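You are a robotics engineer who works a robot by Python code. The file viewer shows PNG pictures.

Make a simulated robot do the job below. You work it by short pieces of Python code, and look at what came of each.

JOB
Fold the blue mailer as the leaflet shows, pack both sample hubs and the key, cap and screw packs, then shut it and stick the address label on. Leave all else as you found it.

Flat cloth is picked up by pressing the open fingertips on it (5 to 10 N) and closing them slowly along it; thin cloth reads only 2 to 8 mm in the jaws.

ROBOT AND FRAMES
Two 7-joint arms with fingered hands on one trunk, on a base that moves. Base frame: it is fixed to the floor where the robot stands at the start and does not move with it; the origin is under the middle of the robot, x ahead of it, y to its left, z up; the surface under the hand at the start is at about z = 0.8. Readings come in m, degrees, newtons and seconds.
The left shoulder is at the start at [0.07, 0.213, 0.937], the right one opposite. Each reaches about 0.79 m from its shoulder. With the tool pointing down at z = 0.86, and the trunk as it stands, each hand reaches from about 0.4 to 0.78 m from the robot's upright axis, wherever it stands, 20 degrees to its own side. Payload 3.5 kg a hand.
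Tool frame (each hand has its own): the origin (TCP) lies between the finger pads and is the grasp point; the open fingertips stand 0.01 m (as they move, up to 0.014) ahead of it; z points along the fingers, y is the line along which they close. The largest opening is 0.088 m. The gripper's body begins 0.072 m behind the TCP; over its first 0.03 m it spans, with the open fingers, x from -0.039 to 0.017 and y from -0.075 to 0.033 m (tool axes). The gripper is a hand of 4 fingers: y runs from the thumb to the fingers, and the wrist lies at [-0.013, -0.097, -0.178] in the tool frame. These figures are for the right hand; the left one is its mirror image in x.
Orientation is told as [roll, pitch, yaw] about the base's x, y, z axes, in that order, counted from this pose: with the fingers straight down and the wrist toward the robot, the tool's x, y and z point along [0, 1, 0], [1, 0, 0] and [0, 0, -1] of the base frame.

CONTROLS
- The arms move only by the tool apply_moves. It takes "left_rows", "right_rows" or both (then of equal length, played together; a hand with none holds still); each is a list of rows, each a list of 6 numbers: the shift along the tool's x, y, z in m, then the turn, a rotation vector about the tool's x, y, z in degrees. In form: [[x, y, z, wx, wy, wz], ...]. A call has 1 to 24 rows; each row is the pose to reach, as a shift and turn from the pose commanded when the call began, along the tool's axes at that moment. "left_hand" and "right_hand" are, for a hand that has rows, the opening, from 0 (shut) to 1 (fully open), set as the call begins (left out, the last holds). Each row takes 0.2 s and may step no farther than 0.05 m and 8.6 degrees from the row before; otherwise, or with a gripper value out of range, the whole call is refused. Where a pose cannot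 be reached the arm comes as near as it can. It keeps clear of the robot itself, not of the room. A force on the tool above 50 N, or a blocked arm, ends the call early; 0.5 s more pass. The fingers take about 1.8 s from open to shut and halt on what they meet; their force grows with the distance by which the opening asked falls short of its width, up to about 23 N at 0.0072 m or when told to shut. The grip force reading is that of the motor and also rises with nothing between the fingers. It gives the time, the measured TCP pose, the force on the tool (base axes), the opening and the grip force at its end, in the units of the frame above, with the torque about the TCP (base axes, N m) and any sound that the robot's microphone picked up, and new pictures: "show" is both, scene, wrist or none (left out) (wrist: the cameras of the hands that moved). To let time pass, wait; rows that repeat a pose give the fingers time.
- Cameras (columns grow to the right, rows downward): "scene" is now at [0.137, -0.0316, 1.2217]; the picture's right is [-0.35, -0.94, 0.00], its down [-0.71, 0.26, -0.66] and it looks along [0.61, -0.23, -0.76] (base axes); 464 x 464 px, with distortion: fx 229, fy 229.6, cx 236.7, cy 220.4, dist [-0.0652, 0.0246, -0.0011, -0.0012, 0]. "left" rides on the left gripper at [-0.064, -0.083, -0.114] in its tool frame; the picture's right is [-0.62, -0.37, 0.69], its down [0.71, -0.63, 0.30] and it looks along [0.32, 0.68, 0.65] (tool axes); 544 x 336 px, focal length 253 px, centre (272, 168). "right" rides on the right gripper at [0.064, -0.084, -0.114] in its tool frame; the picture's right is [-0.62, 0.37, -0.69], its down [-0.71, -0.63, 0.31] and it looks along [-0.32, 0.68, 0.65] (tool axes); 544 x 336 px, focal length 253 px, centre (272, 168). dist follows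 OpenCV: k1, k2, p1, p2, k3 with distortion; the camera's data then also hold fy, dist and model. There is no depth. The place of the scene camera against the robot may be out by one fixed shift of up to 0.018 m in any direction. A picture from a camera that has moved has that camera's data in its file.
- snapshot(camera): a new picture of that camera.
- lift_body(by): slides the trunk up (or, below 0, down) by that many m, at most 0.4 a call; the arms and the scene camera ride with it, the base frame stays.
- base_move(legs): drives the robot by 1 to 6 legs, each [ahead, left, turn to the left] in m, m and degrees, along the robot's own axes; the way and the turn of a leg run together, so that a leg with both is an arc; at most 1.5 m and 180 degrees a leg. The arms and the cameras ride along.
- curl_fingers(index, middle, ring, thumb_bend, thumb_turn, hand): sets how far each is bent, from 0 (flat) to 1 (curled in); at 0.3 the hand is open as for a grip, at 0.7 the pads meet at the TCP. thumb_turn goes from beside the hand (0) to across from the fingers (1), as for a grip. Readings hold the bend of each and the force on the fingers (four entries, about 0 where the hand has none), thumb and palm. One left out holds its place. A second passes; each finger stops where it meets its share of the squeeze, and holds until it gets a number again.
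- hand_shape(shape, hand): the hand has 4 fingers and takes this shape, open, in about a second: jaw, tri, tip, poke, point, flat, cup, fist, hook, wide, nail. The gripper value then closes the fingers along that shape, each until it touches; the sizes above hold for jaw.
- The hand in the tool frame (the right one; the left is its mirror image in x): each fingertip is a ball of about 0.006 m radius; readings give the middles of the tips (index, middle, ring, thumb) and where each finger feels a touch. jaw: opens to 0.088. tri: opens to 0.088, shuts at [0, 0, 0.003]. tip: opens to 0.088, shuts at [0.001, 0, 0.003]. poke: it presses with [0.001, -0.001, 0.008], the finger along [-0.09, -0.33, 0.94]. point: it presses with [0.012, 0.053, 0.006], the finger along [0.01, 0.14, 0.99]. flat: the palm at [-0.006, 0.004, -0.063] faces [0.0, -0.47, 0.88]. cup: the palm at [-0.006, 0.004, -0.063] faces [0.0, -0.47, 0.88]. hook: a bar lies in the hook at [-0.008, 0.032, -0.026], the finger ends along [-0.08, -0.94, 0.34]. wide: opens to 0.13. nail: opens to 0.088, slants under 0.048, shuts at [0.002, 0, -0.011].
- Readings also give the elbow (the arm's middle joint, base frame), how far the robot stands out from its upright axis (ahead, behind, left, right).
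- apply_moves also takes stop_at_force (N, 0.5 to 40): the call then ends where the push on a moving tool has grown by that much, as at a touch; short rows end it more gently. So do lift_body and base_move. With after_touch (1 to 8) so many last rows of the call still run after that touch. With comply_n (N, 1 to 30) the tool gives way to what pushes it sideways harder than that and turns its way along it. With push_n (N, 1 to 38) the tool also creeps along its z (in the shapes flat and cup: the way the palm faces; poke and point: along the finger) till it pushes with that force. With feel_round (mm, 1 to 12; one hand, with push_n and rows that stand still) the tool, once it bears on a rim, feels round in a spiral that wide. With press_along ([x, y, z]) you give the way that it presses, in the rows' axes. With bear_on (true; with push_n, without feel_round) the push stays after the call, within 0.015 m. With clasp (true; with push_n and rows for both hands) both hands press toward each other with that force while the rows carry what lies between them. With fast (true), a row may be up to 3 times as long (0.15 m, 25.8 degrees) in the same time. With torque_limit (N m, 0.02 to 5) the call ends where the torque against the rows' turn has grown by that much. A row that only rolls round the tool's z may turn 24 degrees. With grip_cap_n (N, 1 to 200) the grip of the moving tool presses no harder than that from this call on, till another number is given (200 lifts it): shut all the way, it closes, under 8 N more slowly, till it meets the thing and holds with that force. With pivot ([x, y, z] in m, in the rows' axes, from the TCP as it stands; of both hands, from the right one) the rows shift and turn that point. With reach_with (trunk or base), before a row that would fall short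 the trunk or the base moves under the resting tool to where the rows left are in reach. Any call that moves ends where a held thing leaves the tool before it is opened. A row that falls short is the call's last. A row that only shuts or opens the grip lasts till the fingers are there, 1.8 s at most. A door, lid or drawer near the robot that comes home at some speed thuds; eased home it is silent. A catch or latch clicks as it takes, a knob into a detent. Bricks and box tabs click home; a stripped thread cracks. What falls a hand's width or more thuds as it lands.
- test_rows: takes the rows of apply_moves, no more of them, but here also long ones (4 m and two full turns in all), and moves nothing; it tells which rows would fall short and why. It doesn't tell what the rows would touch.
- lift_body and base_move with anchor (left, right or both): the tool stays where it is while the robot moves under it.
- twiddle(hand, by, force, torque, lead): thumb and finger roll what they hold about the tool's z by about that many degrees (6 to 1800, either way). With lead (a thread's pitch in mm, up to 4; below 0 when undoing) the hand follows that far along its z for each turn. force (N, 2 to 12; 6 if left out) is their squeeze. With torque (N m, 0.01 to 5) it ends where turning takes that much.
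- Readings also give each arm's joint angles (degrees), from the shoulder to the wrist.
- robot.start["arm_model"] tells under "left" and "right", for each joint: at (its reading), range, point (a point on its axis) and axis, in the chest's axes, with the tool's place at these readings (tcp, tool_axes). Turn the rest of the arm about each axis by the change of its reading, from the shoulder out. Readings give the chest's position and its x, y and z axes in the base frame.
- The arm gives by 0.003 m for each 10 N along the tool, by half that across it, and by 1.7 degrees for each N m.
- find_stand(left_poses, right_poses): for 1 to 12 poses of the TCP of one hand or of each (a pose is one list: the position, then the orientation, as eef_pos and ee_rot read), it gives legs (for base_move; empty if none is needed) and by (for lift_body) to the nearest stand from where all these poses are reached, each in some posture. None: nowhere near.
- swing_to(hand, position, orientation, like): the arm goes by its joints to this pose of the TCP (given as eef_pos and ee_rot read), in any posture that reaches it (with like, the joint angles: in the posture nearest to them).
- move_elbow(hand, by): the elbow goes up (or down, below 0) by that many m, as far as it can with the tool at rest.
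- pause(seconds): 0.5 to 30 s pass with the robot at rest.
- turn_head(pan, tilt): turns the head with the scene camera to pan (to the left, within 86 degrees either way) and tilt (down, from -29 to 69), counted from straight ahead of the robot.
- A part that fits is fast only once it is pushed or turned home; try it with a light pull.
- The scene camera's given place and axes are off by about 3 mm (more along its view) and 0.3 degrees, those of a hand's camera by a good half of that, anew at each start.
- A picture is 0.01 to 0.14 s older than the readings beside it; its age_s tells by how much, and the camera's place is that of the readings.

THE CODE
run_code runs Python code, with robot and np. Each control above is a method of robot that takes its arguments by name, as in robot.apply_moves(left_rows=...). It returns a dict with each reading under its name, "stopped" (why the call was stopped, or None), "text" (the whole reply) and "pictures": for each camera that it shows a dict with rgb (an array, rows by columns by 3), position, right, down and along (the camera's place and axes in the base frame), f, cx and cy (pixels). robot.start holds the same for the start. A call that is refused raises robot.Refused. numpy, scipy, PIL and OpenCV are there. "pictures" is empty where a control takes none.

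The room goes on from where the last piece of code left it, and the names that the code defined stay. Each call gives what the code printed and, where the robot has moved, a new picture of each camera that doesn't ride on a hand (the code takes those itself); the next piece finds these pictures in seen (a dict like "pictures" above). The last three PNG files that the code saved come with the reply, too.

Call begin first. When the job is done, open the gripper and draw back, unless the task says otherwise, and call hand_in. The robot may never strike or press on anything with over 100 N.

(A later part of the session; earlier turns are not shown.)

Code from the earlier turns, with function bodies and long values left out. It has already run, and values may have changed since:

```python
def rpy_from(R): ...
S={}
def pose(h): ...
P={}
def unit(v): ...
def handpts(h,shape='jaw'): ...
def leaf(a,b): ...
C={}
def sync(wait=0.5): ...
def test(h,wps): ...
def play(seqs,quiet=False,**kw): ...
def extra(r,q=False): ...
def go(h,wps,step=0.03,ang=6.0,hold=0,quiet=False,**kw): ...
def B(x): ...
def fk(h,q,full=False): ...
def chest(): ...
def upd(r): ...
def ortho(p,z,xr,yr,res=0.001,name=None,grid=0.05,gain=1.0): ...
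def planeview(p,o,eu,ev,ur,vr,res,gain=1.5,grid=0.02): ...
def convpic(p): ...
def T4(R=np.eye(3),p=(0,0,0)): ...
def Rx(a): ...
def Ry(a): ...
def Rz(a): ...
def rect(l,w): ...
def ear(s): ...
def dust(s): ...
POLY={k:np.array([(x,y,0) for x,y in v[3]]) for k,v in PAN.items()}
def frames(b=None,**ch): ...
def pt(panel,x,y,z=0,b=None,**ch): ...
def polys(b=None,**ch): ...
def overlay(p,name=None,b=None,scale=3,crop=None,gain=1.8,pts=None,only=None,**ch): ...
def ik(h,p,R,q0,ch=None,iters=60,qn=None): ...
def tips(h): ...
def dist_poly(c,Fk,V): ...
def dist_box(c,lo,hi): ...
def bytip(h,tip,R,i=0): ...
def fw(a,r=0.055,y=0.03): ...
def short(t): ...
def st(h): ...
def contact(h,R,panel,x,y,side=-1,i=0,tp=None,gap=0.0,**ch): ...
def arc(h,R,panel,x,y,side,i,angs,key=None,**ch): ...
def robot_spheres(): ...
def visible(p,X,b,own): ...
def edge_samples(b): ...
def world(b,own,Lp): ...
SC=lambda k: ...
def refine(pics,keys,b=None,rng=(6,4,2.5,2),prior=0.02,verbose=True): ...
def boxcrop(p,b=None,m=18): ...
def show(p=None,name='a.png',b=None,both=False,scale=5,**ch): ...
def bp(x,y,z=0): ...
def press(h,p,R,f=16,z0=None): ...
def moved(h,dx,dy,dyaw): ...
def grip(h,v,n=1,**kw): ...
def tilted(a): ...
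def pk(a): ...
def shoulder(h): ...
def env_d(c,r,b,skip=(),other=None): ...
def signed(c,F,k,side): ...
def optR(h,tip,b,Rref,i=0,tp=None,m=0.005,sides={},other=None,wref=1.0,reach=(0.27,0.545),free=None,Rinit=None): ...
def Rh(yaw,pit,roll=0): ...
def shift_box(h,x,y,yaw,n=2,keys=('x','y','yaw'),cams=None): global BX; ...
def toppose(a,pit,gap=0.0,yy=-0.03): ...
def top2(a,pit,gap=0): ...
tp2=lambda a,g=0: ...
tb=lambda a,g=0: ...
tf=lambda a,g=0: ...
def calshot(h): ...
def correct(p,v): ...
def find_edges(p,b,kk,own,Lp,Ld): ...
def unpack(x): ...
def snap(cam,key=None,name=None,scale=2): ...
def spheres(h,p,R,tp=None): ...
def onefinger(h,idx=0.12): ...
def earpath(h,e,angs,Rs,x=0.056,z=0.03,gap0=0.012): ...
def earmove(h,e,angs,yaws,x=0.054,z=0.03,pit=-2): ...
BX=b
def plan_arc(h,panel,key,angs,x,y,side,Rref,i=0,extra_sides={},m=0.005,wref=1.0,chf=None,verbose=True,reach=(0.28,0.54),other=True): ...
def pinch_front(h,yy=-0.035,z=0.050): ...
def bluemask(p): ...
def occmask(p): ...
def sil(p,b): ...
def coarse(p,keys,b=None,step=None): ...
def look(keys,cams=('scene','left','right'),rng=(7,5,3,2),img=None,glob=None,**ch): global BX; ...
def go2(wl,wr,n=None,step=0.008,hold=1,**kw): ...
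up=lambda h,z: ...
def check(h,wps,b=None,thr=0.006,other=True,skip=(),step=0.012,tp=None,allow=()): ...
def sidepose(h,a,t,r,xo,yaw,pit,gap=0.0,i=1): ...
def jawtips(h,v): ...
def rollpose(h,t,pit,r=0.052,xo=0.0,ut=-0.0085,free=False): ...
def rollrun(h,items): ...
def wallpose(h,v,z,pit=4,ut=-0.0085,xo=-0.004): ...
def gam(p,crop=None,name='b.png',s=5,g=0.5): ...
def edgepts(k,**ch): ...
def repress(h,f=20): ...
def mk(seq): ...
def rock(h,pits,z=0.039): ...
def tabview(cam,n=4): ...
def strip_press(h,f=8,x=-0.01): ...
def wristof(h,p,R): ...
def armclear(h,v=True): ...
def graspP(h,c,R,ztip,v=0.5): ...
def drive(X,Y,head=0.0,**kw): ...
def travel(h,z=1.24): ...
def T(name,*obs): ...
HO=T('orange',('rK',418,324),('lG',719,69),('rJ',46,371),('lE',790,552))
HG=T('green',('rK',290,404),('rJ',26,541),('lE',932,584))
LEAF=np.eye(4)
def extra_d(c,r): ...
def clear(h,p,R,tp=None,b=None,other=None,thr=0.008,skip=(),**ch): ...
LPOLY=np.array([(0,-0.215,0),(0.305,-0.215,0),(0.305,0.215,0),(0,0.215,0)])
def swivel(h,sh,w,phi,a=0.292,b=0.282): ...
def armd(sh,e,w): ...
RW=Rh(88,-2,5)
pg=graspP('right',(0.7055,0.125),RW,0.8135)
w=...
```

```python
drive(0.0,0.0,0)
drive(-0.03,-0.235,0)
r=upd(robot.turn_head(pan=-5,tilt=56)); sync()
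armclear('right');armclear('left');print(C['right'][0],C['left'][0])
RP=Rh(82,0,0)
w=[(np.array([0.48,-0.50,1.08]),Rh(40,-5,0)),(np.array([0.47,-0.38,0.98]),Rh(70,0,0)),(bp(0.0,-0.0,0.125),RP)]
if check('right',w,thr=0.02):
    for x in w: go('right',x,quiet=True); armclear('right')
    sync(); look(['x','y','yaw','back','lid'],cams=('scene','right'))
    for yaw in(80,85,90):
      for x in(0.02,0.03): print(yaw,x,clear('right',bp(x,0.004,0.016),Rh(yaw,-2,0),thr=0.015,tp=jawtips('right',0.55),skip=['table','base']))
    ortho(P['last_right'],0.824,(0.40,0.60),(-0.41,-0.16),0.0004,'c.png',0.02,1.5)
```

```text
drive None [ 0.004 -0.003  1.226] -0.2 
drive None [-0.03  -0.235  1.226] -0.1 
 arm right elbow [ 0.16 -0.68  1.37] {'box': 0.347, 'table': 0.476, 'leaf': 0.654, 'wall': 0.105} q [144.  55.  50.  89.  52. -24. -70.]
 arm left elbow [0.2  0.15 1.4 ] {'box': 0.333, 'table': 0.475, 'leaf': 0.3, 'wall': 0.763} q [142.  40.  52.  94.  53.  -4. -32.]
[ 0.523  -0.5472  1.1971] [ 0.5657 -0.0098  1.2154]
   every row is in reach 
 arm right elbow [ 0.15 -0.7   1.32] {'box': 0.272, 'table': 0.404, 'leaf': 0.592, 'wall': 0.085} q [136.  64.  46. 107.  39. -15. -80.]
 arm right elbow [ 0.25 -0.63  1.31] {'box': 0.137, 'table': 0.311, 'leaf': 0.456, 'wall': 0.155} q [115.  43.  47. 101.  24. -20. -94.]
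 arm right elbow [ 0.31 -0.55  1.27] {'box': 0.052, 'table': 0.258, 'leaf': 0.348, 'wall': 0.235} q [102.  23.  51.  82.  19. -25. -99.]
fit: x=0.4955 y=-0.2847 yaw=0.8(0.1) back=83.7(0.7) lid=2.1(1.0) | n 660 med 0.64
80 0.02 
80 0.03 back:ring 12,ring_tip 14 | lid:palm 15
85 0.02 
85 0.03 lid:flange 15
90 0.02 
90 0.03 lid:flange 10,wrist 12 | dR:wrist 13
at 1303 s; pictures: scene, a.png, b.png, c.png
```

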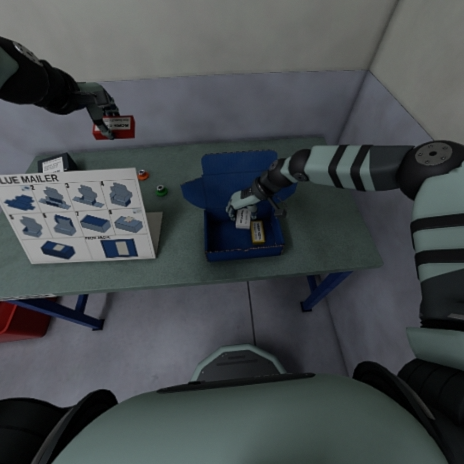

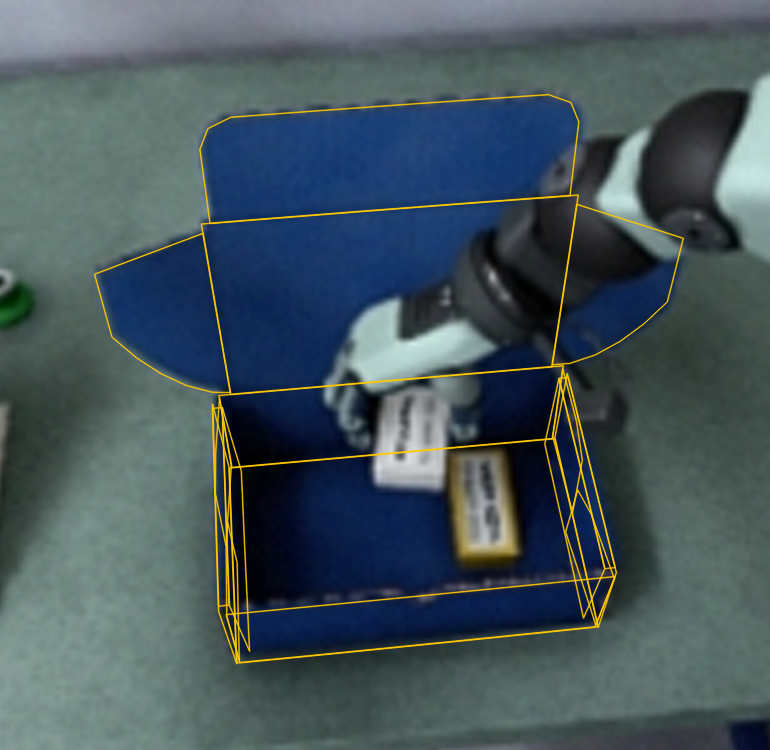

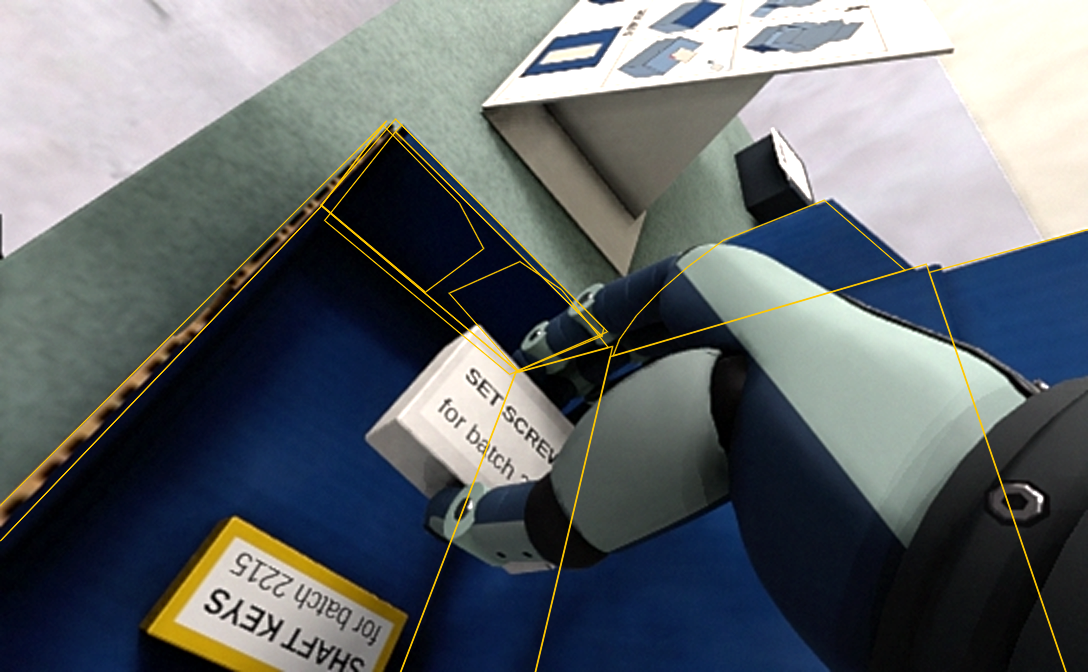

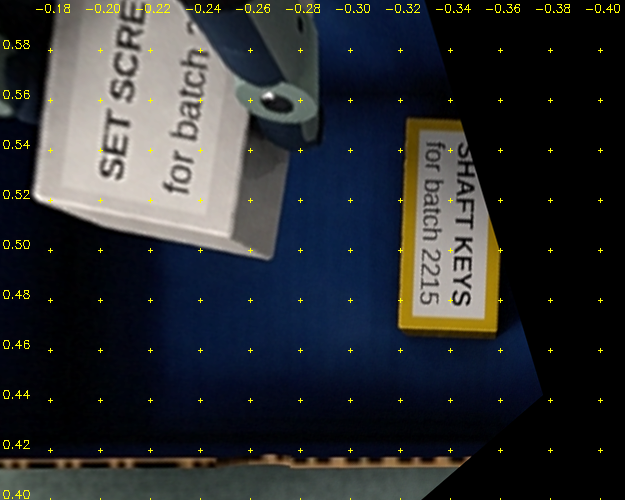

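```python
BX.update(x=0.498,y=-0.2855,yaw=0.6,back=86.5,lid=0)
RP=Rh(89+BX['yaw'],-2,1.5)
def bz(x,y,z): 
    p=bp(x,y,0);p[2]=z;return p
w=[(bz(0.024,0.014,0.91),RP),(bz(0.024,0.014,0.835),RP)]
if check('right',w,thr=0.01):
    go('right',w,step=0.015,quiet=True,hold=1); armclear('right')
    r=go('right',[(bz(0.024,0.014,0.8215),RP),(bz(0.024,-0.007,0.8215),RP),(bz(0.024,-0.007,0.8185),RP)],step=0.004,hold=1,stop_at_force=4)
    grip('right',0.55,4); st('right')
    go('right',up('right',0.04),step=0.008,quiet=True)
    go('right',(bp(-0.01,-0.02,0.13),Rh(80,0,0)),step=0.015,quiet=True,hold=1)
    snap('right','rN','b.png',2)
    w=[(np.array([0.46,-0.42,0.99]),Rh(65,0,0)),(np.array([0.49,-0.53,1.14]),Rh(20,-10,0))]
    if check('right',w,thr=0.02): go('right',w,quiet=True,right_hand=0.8)
    look(['x','y','yaw'],cams=('scene',),img=['scene'])
```

```text
near [ 0.522 -0.271  0.846] lid:wrist 10
   near [ 0.522 -0.271  0.835] lid:wrist 9,flange 9
   every row is in reach 
 arm right elbow [ 0.33 -0.49  1.19] {'box': 0.008, 'table': 0.164, 'leaf': 0.331, 'wall': 0.295} q [  86.   12.   47.   56.   10.  -39. -106.]
t=1307.9 stop=None
 right p=[ 0.5205 -0.2937  0.8175] rot=[ 1.4 -1.7 89.6] F=[1.29 0.74 2.1 ] gap=0.0318 gf=11.9 err=[-1.6 -1.5 -1. ] 0.3
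right p [ 0.5203 -0.2953  0.8163] rot [ 1.4 -1.7 89.6] F [-0.1  -0.02 -0.6 ] T [-0.    0.01  0.01] ff [0.0, 0.0, 0.1, 0.0, 0.2, 0.0] gap 0.0506
   every row is in reach 
fit: x=0.4998 y=-0.2849 yaw=-0.1(0.1) | n 526 med 0.41
at 1318 s; pictures: scene, b.png, a.png
```

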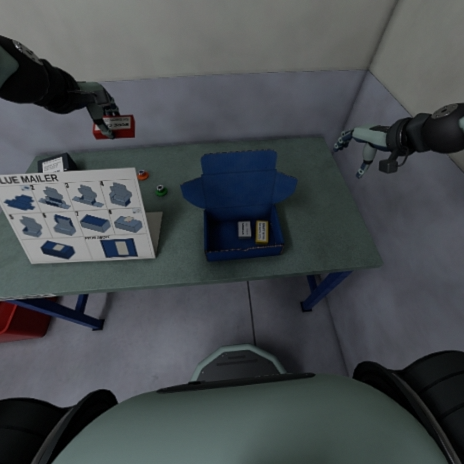

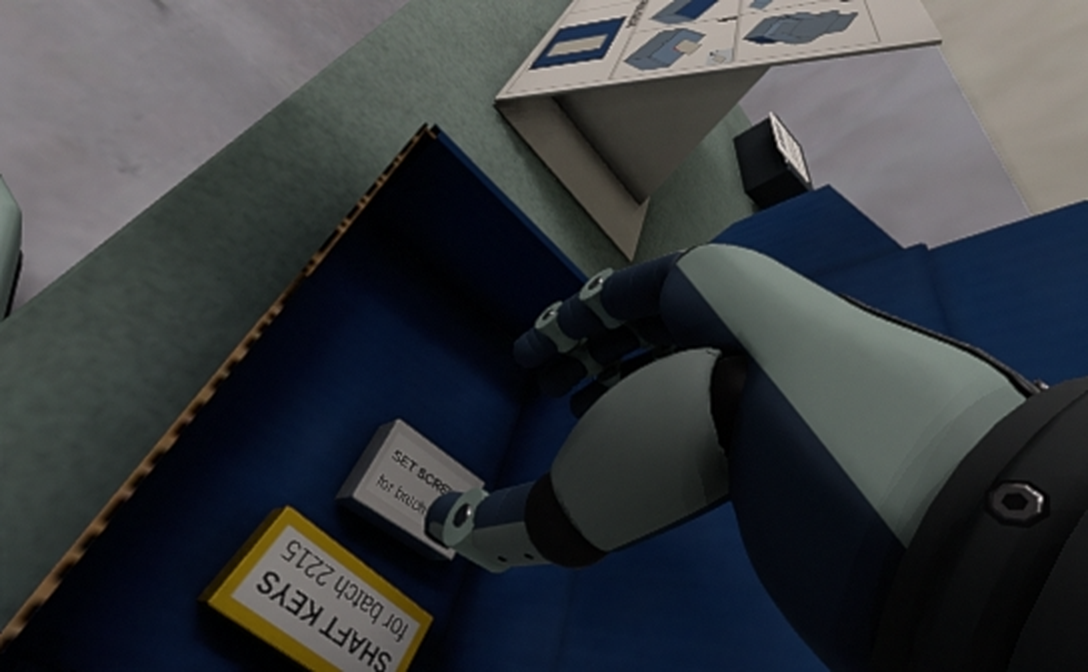

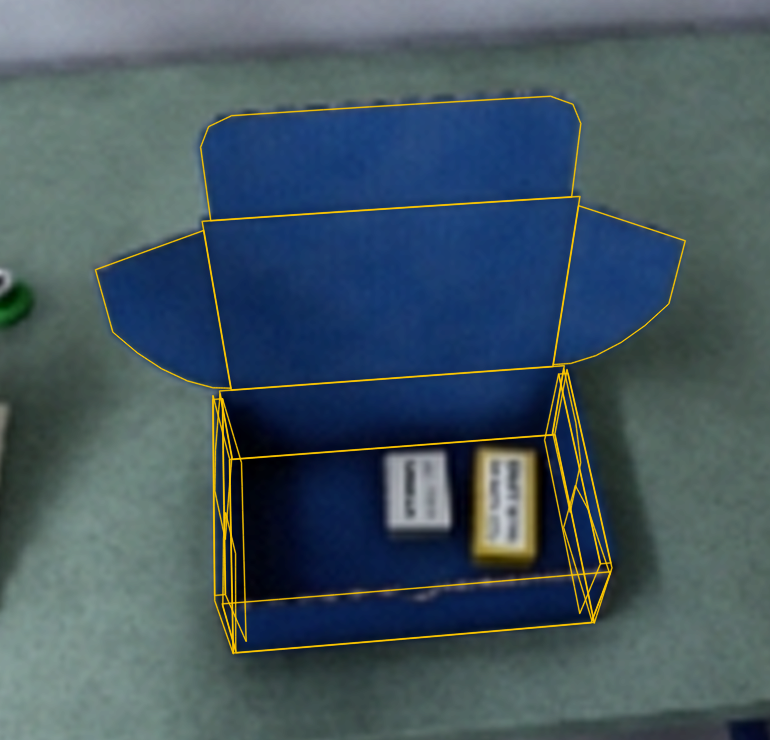

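```python
RP=Rh(-1+BX['yaw'],0,-6)
for x in(0.008,0.016): print(x,clear('left',bz(x,0.057,0.819),RP,thr=0.02,tp=jawtips('left',0.65),skip=['table','base']))
w=[(np.array([0.49,-0.10,1.15]),Rh(-10,-5,-6)),(np.array([0.48,-0.20,1.0]),RP),(bz(0.008,0.057,0.915),RP)]
if check('left',w,thr=0.02):
    for x in w: go('left',x,quiet=True); armclear('left')
    sync(); look(['x','y','yaw'],cams=('scene','left')); st('left')
```

```text
0.008 back:middle 16,ring 19 | sL:palm 15,ring 19 | iL:palm 15,ring 19
0.016 back:middle 8,ring 11,index 15 | sL:palm 15,ring 19 | iL:palm 15,ring 19
   every row is in reach 
 arm left elbow [0.21 0.14 1.4 ] {'box': 0.29, 'table': 0.469, 'leaf': 0.286, 'wall': 0.744} q [140.  39.  55. 115.  50.   2. -21.]
 arm left elbow [0.3  0.02 1.36] {'box': 0.184, 'table': 0.327, 'leaf': 0.247, 'wall': 0.627} q [120.  14.  54. 110.  51.  19.   4.]
 arm left elbow [ 0.32 -0.02  1.29] {'box': 0.14, 'table': 0.244, 'leaf': 0.217, 'wall': 0.597} q [106.   5.  50.  95.  44.  24.  -1.]
fit: x=0.4991 y=-0.2868 yaw=0.8(0.1) | n 525 med 0.44
left p [ 0.5068 -0.2314  0.9149] rot [-5.9 -0.4 -1.4] F [ 0.08 -1.    0.7 ] T [-0.02  0.03 -0.02] ff [0.0, 9.3, 1.2, 0.0, 10.4, 0.0] gap 0.048
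at 1323 s; pictures: scene, a.png, b.png
```

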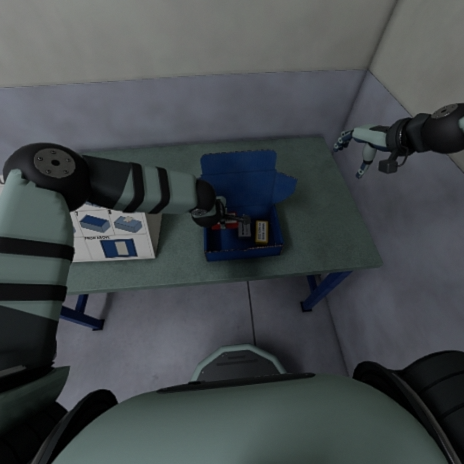

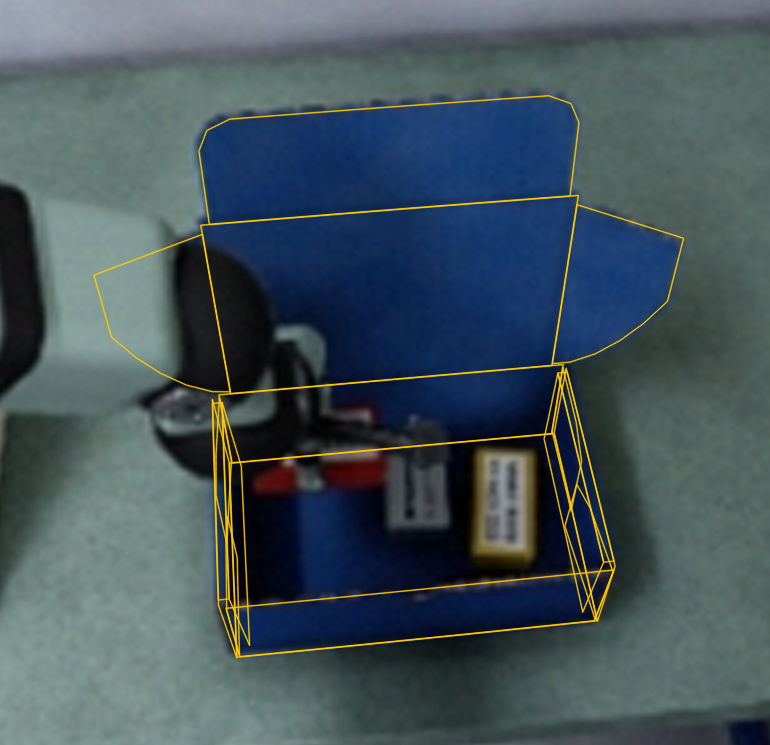

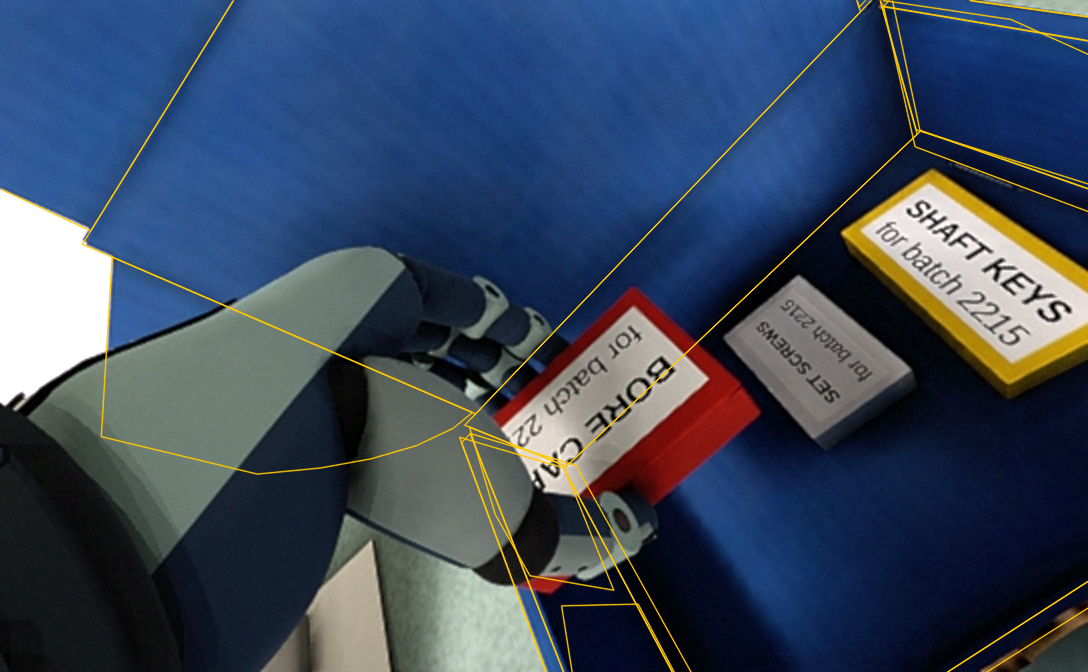

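```python
RP=Rh(-1+BX['yaw'],0,-8)
w=[(bz(0.013,0.059,0.85),RP)]
if check('left',w,thr=0.008):
    go('left',w,step=0.012,quiet=True,hold=1)
    r=go('left',(bz(0.013,0.059,0.8195),RP),step=0.005,hold=1,stop_at_force=4)
    grip('left',0.64,4); st('left')
    go('left',(C['left'][0]+[-0.003,-0.003,0.04],RP),step=0.008,quiet=True)
    go('left',(bz(-0.005,0.05,0.94),Rh(-10,0,-3)),step=0.015,quiet=True,hold=1)
    snap('left','lK','b.png',2)
    w=[(np.array([0.48,-0.18,1.03]),Rh(-10,0,0)),(np.array([0.49,-0.08,1.16]),Rh(-10,-5,0)),travel('left')]
    if check('left',w,thr=0.02): go('left',w,quiet=True,left_hand=0.8,grip_cap_n=200)
    look(['x','y','yaw'],cams=('scene',),img=['scene'])
    ortho(P['last_scene'],0.824,(0.40,0.60),(-0.41,-0.16),0.0004,'c.png',0.02,1.8)
```

```text
every row is in reach 
t=1326.5 stop=None
 left p=[ 0.5116 -0.2256  0.8213] rot=[-8.1  0.5 -0.1] F=[ 0.02 -0.71 -0.3 ] gap=0.0486 gf=11.8 err=[0.4 2.  1.8] 0.5
left p [ 0.5116 -0.2257  0.8213] rot [-8.1  0.5 -0.1] F [ 0.13 -0.18  0.3 ] T [ 0.01 -0.03  0.01] ff [0.1, 0.0, 0.1, 0.1, 0.1, 0.1] gap 0.0574
   every row is in reach 
fit: x=0.4996 y=-0.2861 yaw=0.2(0.1) | n 523 med 0.42
at 1336 s; pictures: scene, b.png, a.png, c.png
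```

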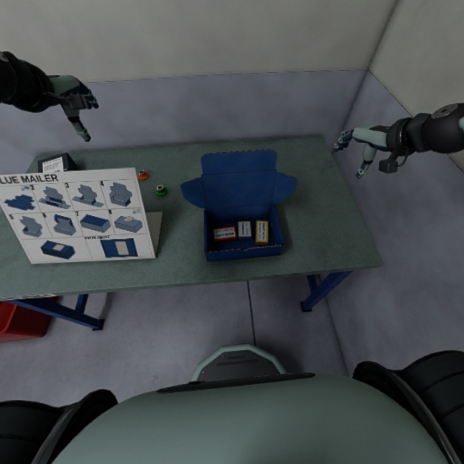

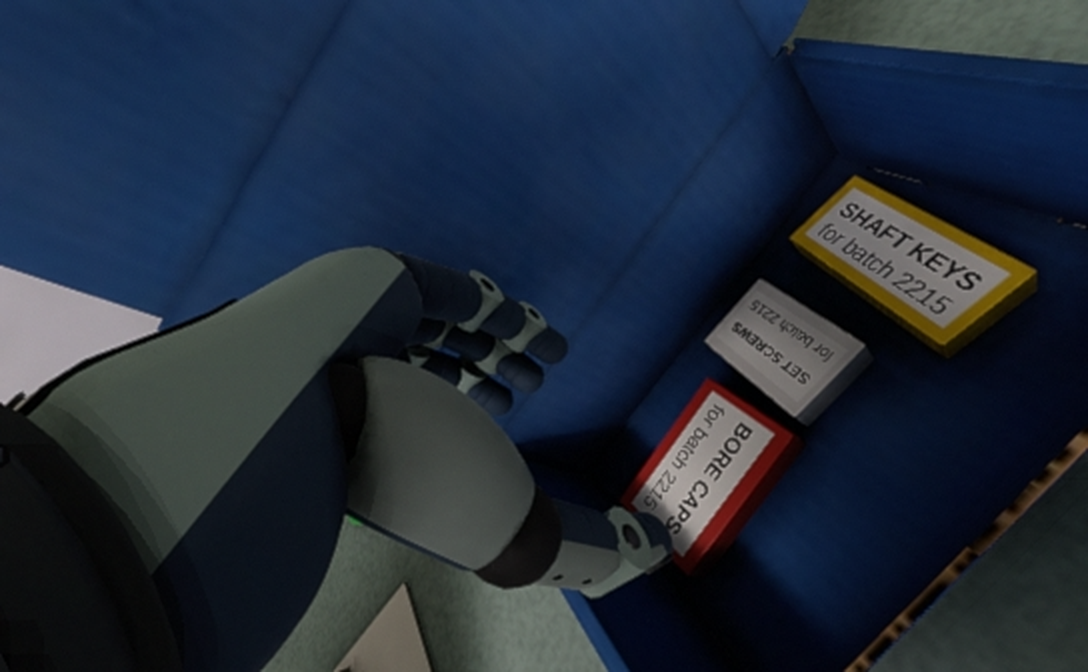

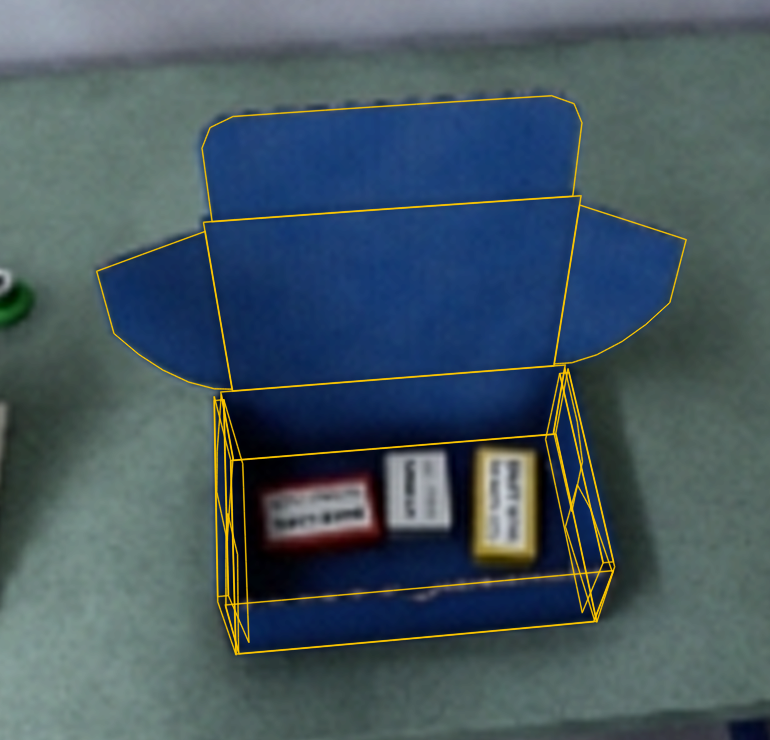

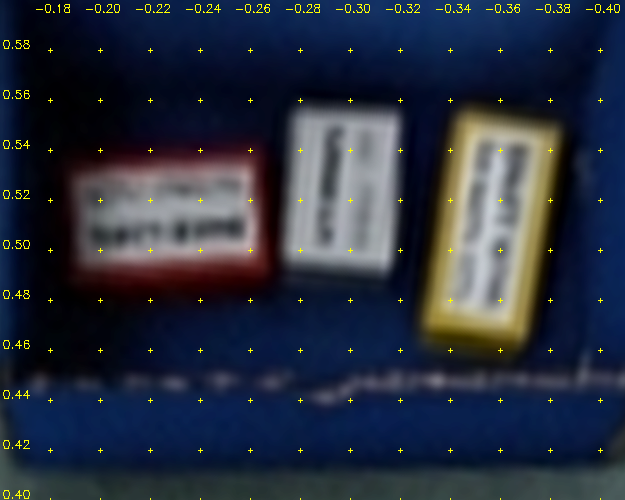

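```python
go('right',(np.array([0.54,-0.53,1.21]),Rh(20,-5,0)),quiet=True)
drive(0.0,0.0,0); drive(0.131,0.023,42)
armclear('right');armclear('left')
RO=Rh(50,0,2); pg=graspP('right',HO,RO,0.8185,0.3)
w=[(pg+[0.0,0.0,0.28],RO),(pg+[0.0,0,0.16],RO),(pg+[0,0,0.075],RO)]
if check('right',w,thr=0.03):
    for x in w:
        go('right',x,quiet=True,hold=1,step=0.02,right_hand=0.62)
        if armclear('right')<0.03: break
    p=snap('right','rO','b.png',2)
    ortho(p,0.827,(0.79,0.89),(0.05,0.15),0.0002,'a.png',0.01,1.3)
```

```text
drive None [-0.001 -0.003  1.226] -0.2 
drive None [0.127 0.025 1.228] 42.1 
 arm right elbow [ 0.57 -0.15  1.38] {'box': 0.208, 'table': 0.373, 'leaf': 0.249, 'wall': 0.635} q [144.  49.  50.  87.  52. -20. -65.]
 arm left elbow [0.01 0.45 1.42] {'box': 0.596, 'table': 0.479, 'leaf': 0.433, 'wall': 1.013} q [150.  43.  47.  99.  52.  -0. -36.]
   every row is in reach 
 arm right elbow [ 0.58 -0.16  1.33] {'box': 0.172, 'table': 0.372, 'leaf': 0.218, 'wall': 0.625} q [134.  56.  40.  76.  46. -19. -71.]
 arm right elbow [ 0.6  -0.17  1.28] {'box': 0.126, 'table': 0.314, 'leaf': 0.147, 'wall': 0.615} q [118.  59.  41.  79.  31. -11. -71.]
 arm right elbow [ 0.61 -0.14  1.25] {'box': 0.108, 'table': 0.227, 'leaf': 0.106, 'wall': 0.645} q [103.  56.  41.  73.  17.  -9. -70.]
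at 1348 s; pictures: scene, b.png, a.png
```

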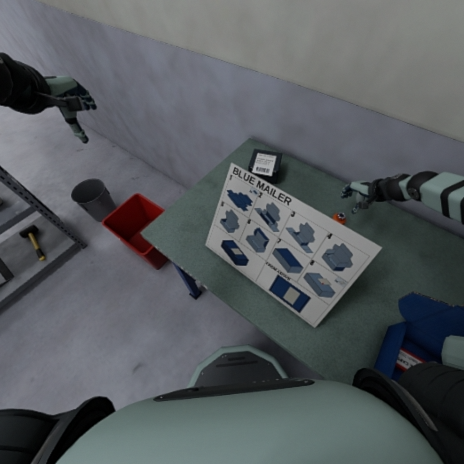

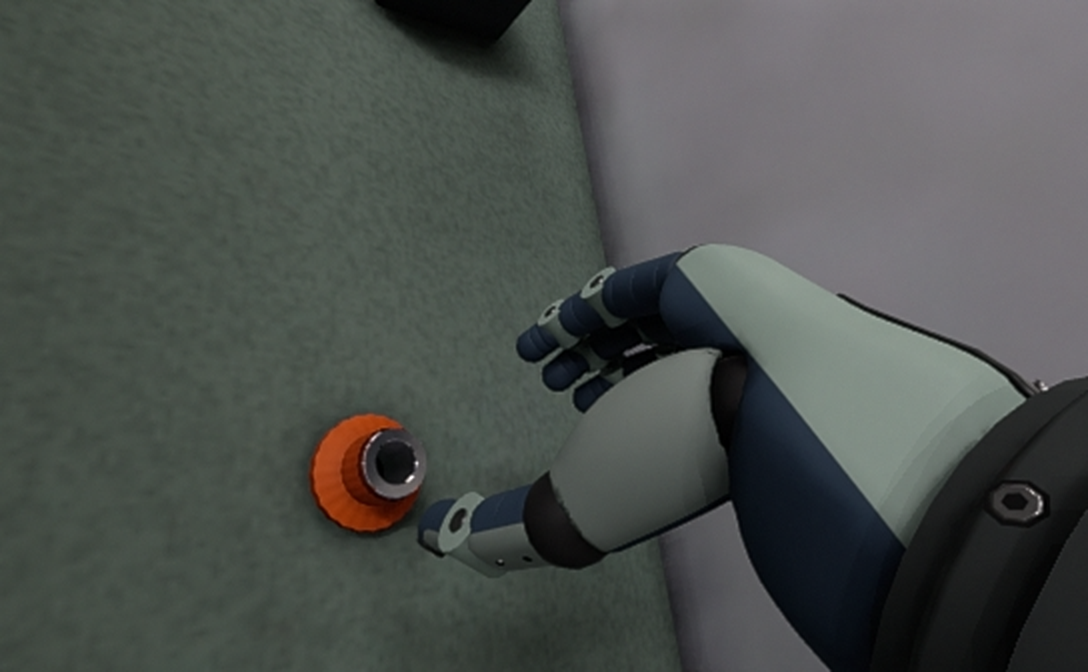

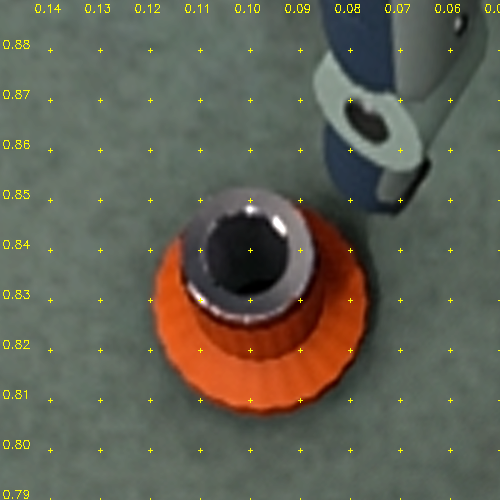

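```python
def graspC(h,c,R,ztip,v=0.3):
    tp=jawtips(h,v); m=(tp[3]*0.5+(tp[0]+tp[1])/4); m[0]=(-0.0015 if h=='right' else 0.0015)
    return np.array([c[0],c[1],ztip])-R@m
pg=graspC('right',(0.8392,0.1008),RO,0.8178)
go('right',(pg+[0,0,0.03],RO),step=0.012,quiet=True,hold=1); d=armclear('right')
if d>0.035:
    r=go('right',(pg,RO),step=0.008,hold=1,stop_at_force=6); armclear('right')
    grip('right',0.0,5,grip_cap_n=12); st('right')
    go('right',up('right',0.025),step=0.006,quiet=True,hold=2); st('right')
    snap('right','rP','b.png',2); print(tips('right'))
```

```text
arm right elbow [ 0.61 -0.13  1.22] {'box': 0.085, 'table': 0.182, 'leaf': 0.086, 'wall': 0.655} q [ 94.  53.  41.  68.  10.  -8. -68.]
t=1351.6 stop=None
 right p=[0.8396 0.1013 0.8213] rot=[ 1.9  0.2 50.3] F=[ 0.08  0.12 -0.8 ] gap=0.0559 gf=0.1 err=[ 1.3 -0.6  0.6] 0.4
 arm right elbow [ 0.61 -0.12  1.2 ] {'box': 0.072, 'table': 0.153, 'leaf': 0.073, 'wall': 0.665} q [ 88.  51.  41.  63.   6.  -9. -67.]
right p [0.8396 0.1012 0.8212] rot [ 1.9  0.2 50.3] F [-0.25 -0.86 -0.9 ] T [ 0.01 -0.02  0.  ] ff [5.2, 3.0, 0.0, 0.1, 8.4, 0.0] gap 0.0177
right p [0.8397 0.1016 0.8465] rot [ 1.9  0.2 50.3] F [-0.42  0.64 -1.2 ] T [0.02 0.   0.  ] ff [6.7, 4.6, 0.0, 0.1, 10.1, 0.1] gap 0.0175
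[[ 0.0048  0.0149  0.0037]
 [-0.009   0.0132  0.0042]
 [-0.0238  0.0078 -0.0001]
 [-0.0003 -0.0186  0.002 ]]
at 1356 s; pictures: scene, b.png
```

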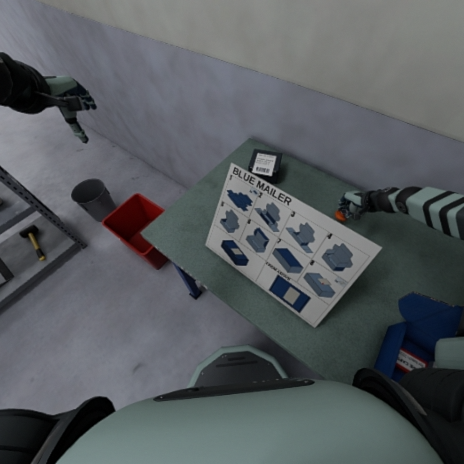

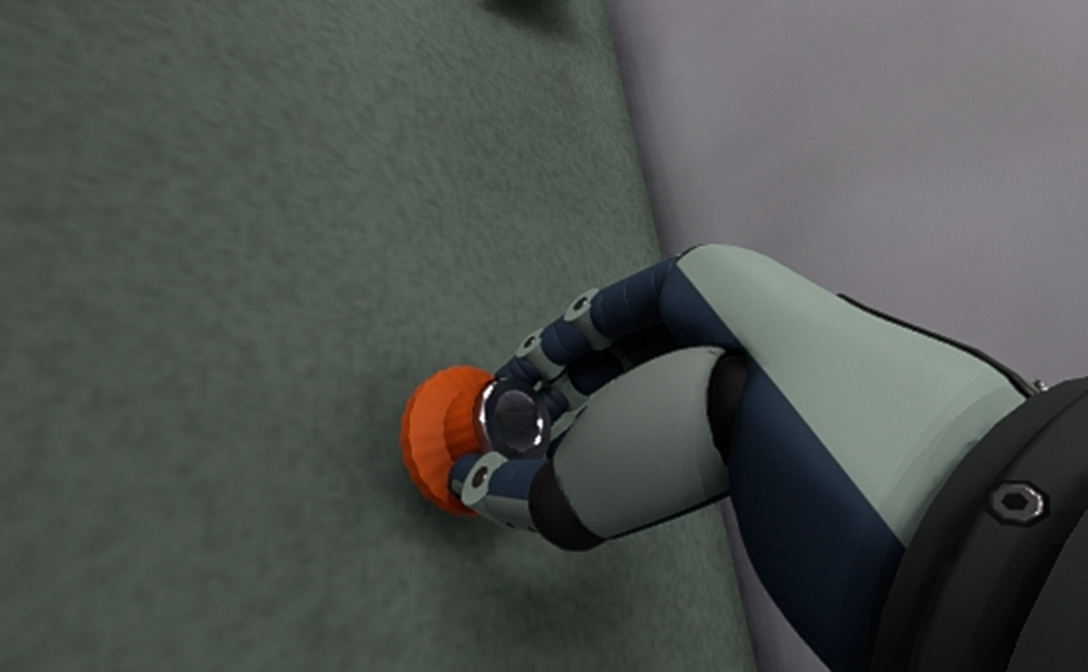

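```python
def to_box_right():
    drive(0.0,0.0,0); drive(-0.04,-0.235,0); st('right')
    w=[(np.array([0.48,-0.50,1.08]),Rh(40,-5,2)),(np.array([0.46,-0.38,0.98]),Rh(65,0,2)),(bz(-0.035,0.02,0.925),Rh(72,0,2))]
    if check('right',w,thr=0.02):
        for x in w: go('right',x,quiet=True); armclear('right')
        sync(); look(['x','y','yaw'],cams=('scene','right'),img=['right']); st('right')
        ortho(P['last_right'],0.824,(0.40,0.60),(-0.41,-0.16),0.0004,'c.png',0.02,1.8)
w=[(pg+[0.0,0,0.12],RO),(pg+[-0.02,0.0,0.25],RO),(np.array([0.78,0.14,1.21]),Rh(60,-3,2))]
if check('right',w,thr=0.03):
    for x in w: go('right',x,quiet=True,step=0.02); armclear('right')
    to_box_right()
```

```text
every row is in reach 
 arm right elbow [ 0.61 -0.15  1.27] {'box': 0.121, 'table': 0.272, 'leaf': 0.128, 'wall': 0.635} q [112.  58.  40.  77.  24.  -9. -70.]
 arm right elbow [ 0.58 -0.18  1.32] {'box': 0.161, 'table': 0.37, 'leaf': 0.194, 'wall': 0.605} q [134.  60.  41.  85.  45. -13. -69.]
 arm right elbow [ 0.56 -0.17  1.38] {'box': 0.208, 'table': 0.372, 'leaf': 0.254, 'wall': 0.615} q [145.  52.  47.  80.  56. -26. -73.]
drive None [ 0.001 -0.003  1.228] 0.2 
drive None [-0.041 -0.232  1.227] 0.1 
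right p [ 0.5229 -0.5839  1.2093] rot [ 2.  -2.9 17.8] F [ 0.35  0.88 -1.1 ] T [-0.01  0.03  0.  ] ff [7.6, 3.9, 0.0, 0.0, 10.5, 0.0] gap 0.0183
   every row is in reach 
 arm right elbow [ 0.15 -0.7   1.32] {'box': 0.272, 'table': 0.401, 'leaf': 0.596, 'wall': 0.085} q [135.  63.  45. 104.  37. -18. -80.]
 arm right elbow [ 0.24 -0.63  1.31] {'box': 0.149, 'table': 0.312, 'leaf': 0.462, 'wall': 0.155} q [116.  44.  46. 102.  24. -18. -90.]
 arm right elbow [ 0.3  -0.55  1.28] {'box': 0.101, 'table': 0.256, 'leaf': 0.346, 'wall': 0.235} q [104.  26.  51.  93.  18. -13. -86.]
fit: x=0.4986 y=-0.2874 yaw=0.4(0.1) | n 584 med 0.46
right p [ 0.4624 -0.2672  0.9246] rot [ 1.9 -0.1 71.8] F [ 0.21 -0.06 -0.5 ] T [-0.01  0.03  0.01] ff [7.5, 3.4, 0.1, 0.1, 10.0, 0.0] gap 0.0179
at 1375 s; pictures: scene, a.png, c.png
```

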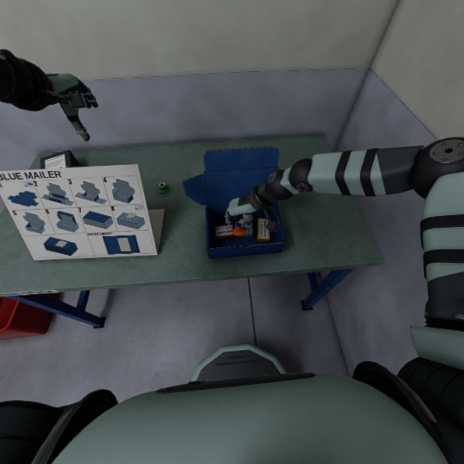

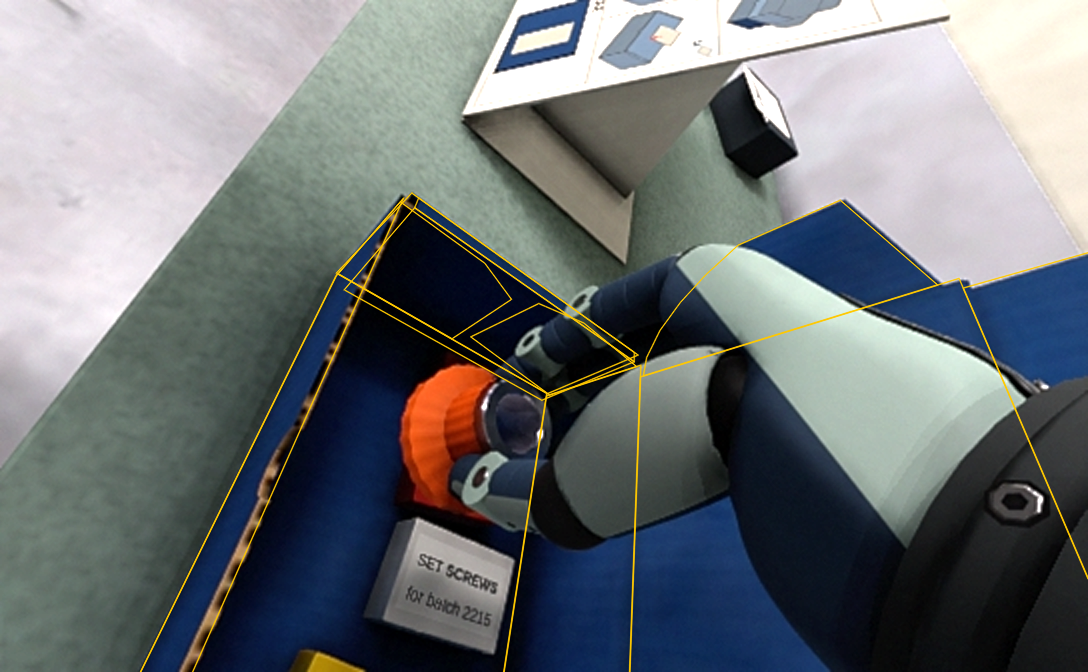

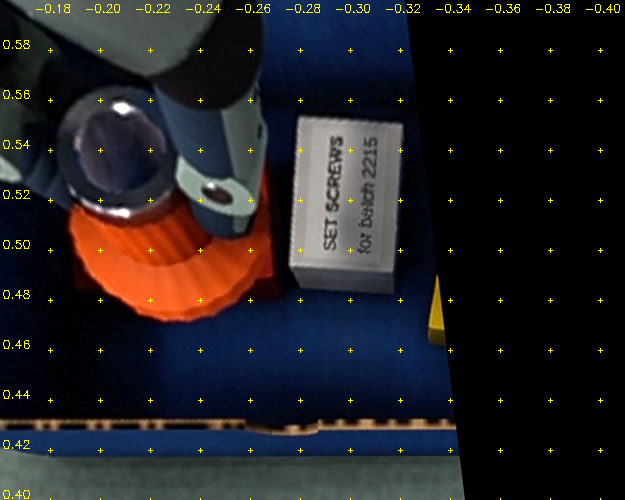

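```python
def place_hub(x,y,zg,R):
    w=[(bz(x,y,0.90),R),(bz(x,y,zg+0.018),R)]
    if not check('right',w,thr=0.008): return
    go('right',w,step=0.012,quiet=True,hold=1); armclear('right')
    r=go('right',(bz(x,y,zg+0.0015),R),step=0.004,hold=1,stop_at_force=4)
    grip('right',0.40,4); st('right')
    go('right',up('right',0.035),step=0.008,quiet=True)
    go('right',(bz(-0.02,0.0,0.95),Rh(70,0,0)),step=0.015,quiet=True,hold=1)
    snap('right','rQ','b.png',2)
    w=[(np.array([0.46,-0.42,1.0]),Rh(60,0,0)),(np.array([0.49,-0.53,1.14]),Rh(20,-10,0)),(np.array([0.53,-0.53,1.21]),Rh(20,-5,0))]
    if check('right',w,thr=0.02): go('right',w,quiet=True,right_hand=0.62)
    look(['x','y','yaw'],cams=('scene',),img=['scene'])
    ortho(P['last_scene'],0.824,(0.40,0.60),(-0.41,-0.16),0.0004,'c.png',0.02,1.8)
place_hub(-0.038,-0.006,0.8213,Rh(76,0,2))
```

```text
every row is in reach 
 arm right elbow [ 0.31 -0.55  1.22] {'box': 0.084, 'table': 0.169, 'leaf': 0.357, 'wall': 0.235} q [ 92.  24.  47.  82.  12. -17. -98.]
t=1378.6 stop=None
 right p=[ 0.463  -0.2933  0.8241] rot=[ 2.2  0.  76.2] F=[0.85 0.35 0.1 ] gap=0.0178 gf=12.2 err=[2.4 0.4 1.3] 0.3
right p [ 0.4632 -0.2935  0.8236] rot [ 2.2  0.1 76.2] F [-0.17  0.38  0.7 ] T [ 0.03 -0.   -0.01] ff [0.1, 0.1, 0.2, 0.1, 0.1, 0.0] gap 0.0349
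   every row is in reach 
fit: x=0.4998 y=-0.2880 yaw=0.9(0.1) | n 523 med 0.47
at 1387 s; pictures: scene, b.png, a.png, c.png
```

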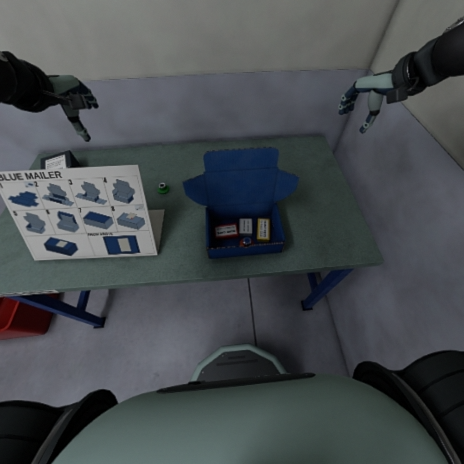

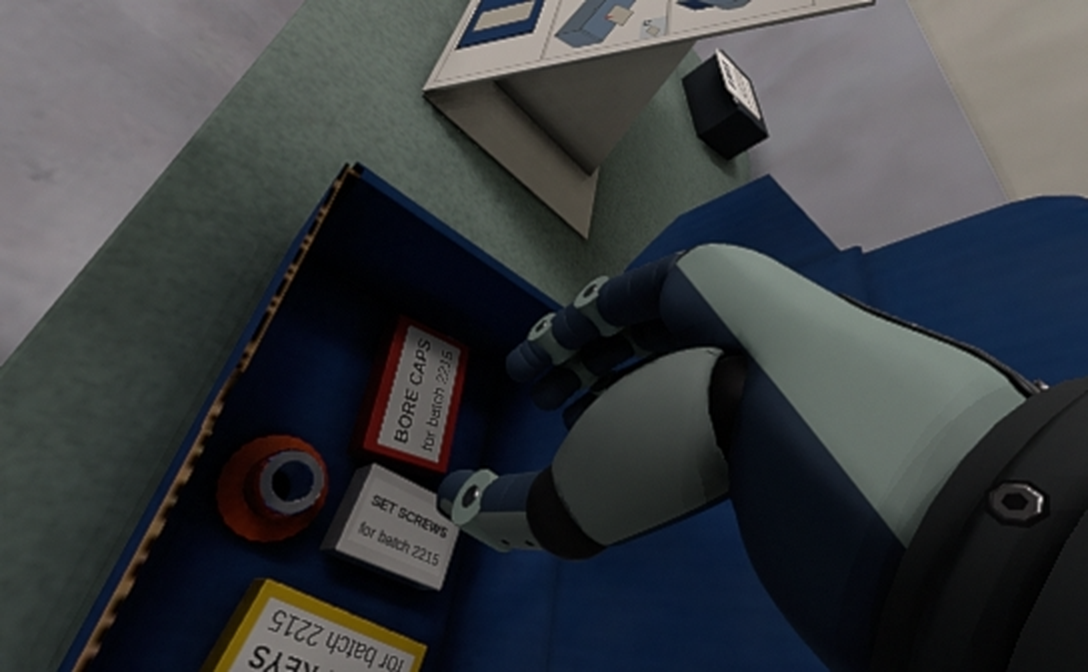

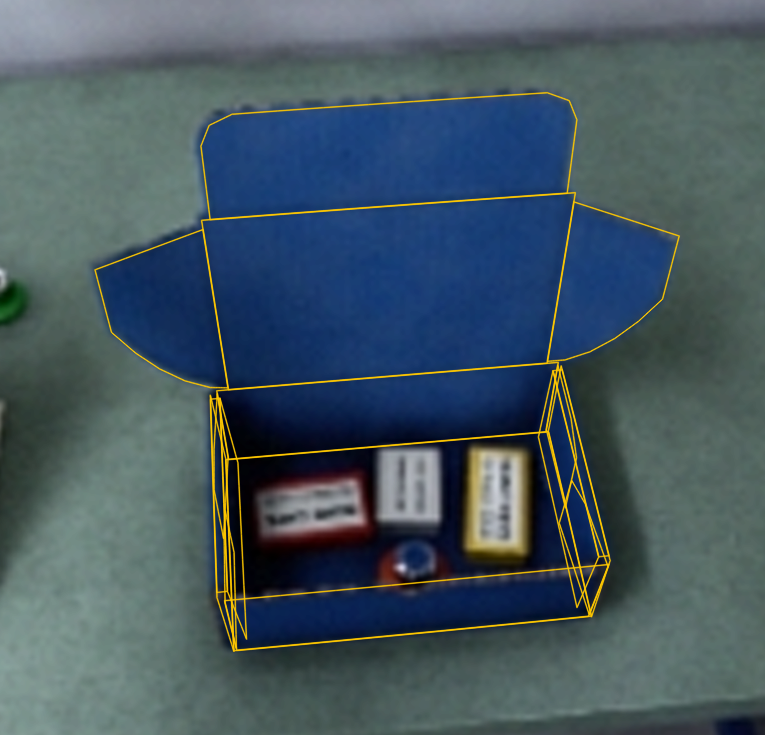

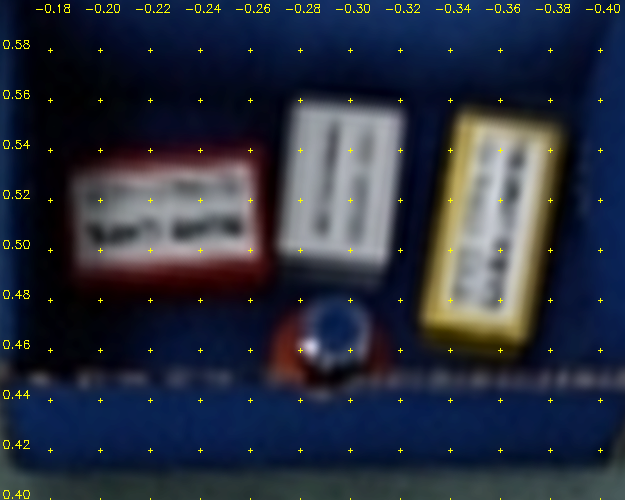

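```python
drive(0.0,0.02,0); drive(0.125,0.06,42)
sh=shoulder('right');print(sh)
for yaw in(45,60,75,90):
  for roll in(2,10):
    R=Rh(yaw,0,roll);p=graspC('right',HG,R,0.8175);w_=wristof('right',p,R)
    print(yaw,roll,[armd(sh,swivel('right',sh,w_,ph_),w_) for ph_ in(20,35,50)],[clear('right',p+[0,0,z],R,thr=0.06,skip=['table']) for z in(0,0.06,0.12,0.18)])
```

```text
drive None [-0.001  0.015  1.226] 0.4 
drive None [0.122 0.061 1.227] 41.1 
[ 0.3129 -0.0548  1.2264]
45 2 [(0.06, 0.06), (0.068, 0.037), (0.073, 0.007)] ['', 'leaflet:cam 40', 'leaflet:cam 13', 'leaflet:cam 45']
45 10 [(0.079, 0.053), (0.086, 0.028), (0.092, 0.0)] ['', 'leaflet:cam 48', 'leaflet:cam 28', '']
60 2 [(0.077, 0.06), (0.084, 0.035), (0.089, 0.007)] ['', 'leaflet:cam 53', 'leaflet:cam 30', 'leaflet:cam 56']
60 10 [(0.09, 0.055), (0.097, 0.032), (0.103, 0.005)] ['', '', 'leaflet:cam 49', '']
75 2 [(0.088, 0.062), (0.094, 0.038), (0.1, 0.011)] ['', '', 'leaflet:cam 58', '']
75 10 [(0.093, 0.061), (0.101, 0.038), (0.106, 0.012)] ['', '', '', '']
90 2 [(0.091, 0.067), (0.098, 0.044), (0.102, 0.018)] ['', '', '', '']
90 10 [(0.087, 0.066), (0.094, 0.045), (0.098, 0.021)] ['', '', '', '']
at 1393 s; pictures: scene
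```

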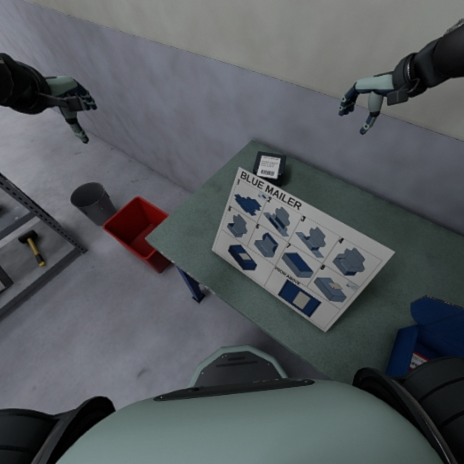

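```python
drive(0.122,0.125,41.1)
RO=Rh(70,0,3); pg=graspC('right',HG,RO,0.8172)
w=[(pg+[0.03,0.02,0.30],RO),(pg+[0.01,0,0.16],RO),(pg+[0,0,0.075],RO)]
if check('right',w,thr=0.03):
    for x in w:
        go('right',x,quiet=True,hold=1,step=0.02,right_hand=0.62)
        if armclear('right')<0.03: break
    p=snap('right','rR','b.png',2)
    ortho(p,0.826,(0.69,0.79),(-0.04,0.06),0.0002,'a.png',0.01,1.3)
```

```text
drive None [0.124 0.124 1.227] 41.1 
   every row is in reach 
 arm right elbow [ 0.53 -0.18  1.29] {'box': 0.147, 'table': 0.372, 'leaf': 0.216, 'wall': 0.605} q [ 166.   78.   30.   79.   74.  -31. -115.]
 arm right elbow [ 0.51 -0.21  1.2 ] {'box': 0.047, 'table': 0.31, 'leaf': 0.13, 'wall': 0.575} q [ 148.   96.   38.   87.   67.  -18. -122.]
 arm right elbow [ 0.51 -0.21  1.19] {'box': 0.013, 'table': 0.228, 'leaf': 0.097, 'wall': 0.575} q [ 144.   97.   23.   87.   47.  -19. -121.]
at 1403 s; pictures: scene, b.png, a.png
```

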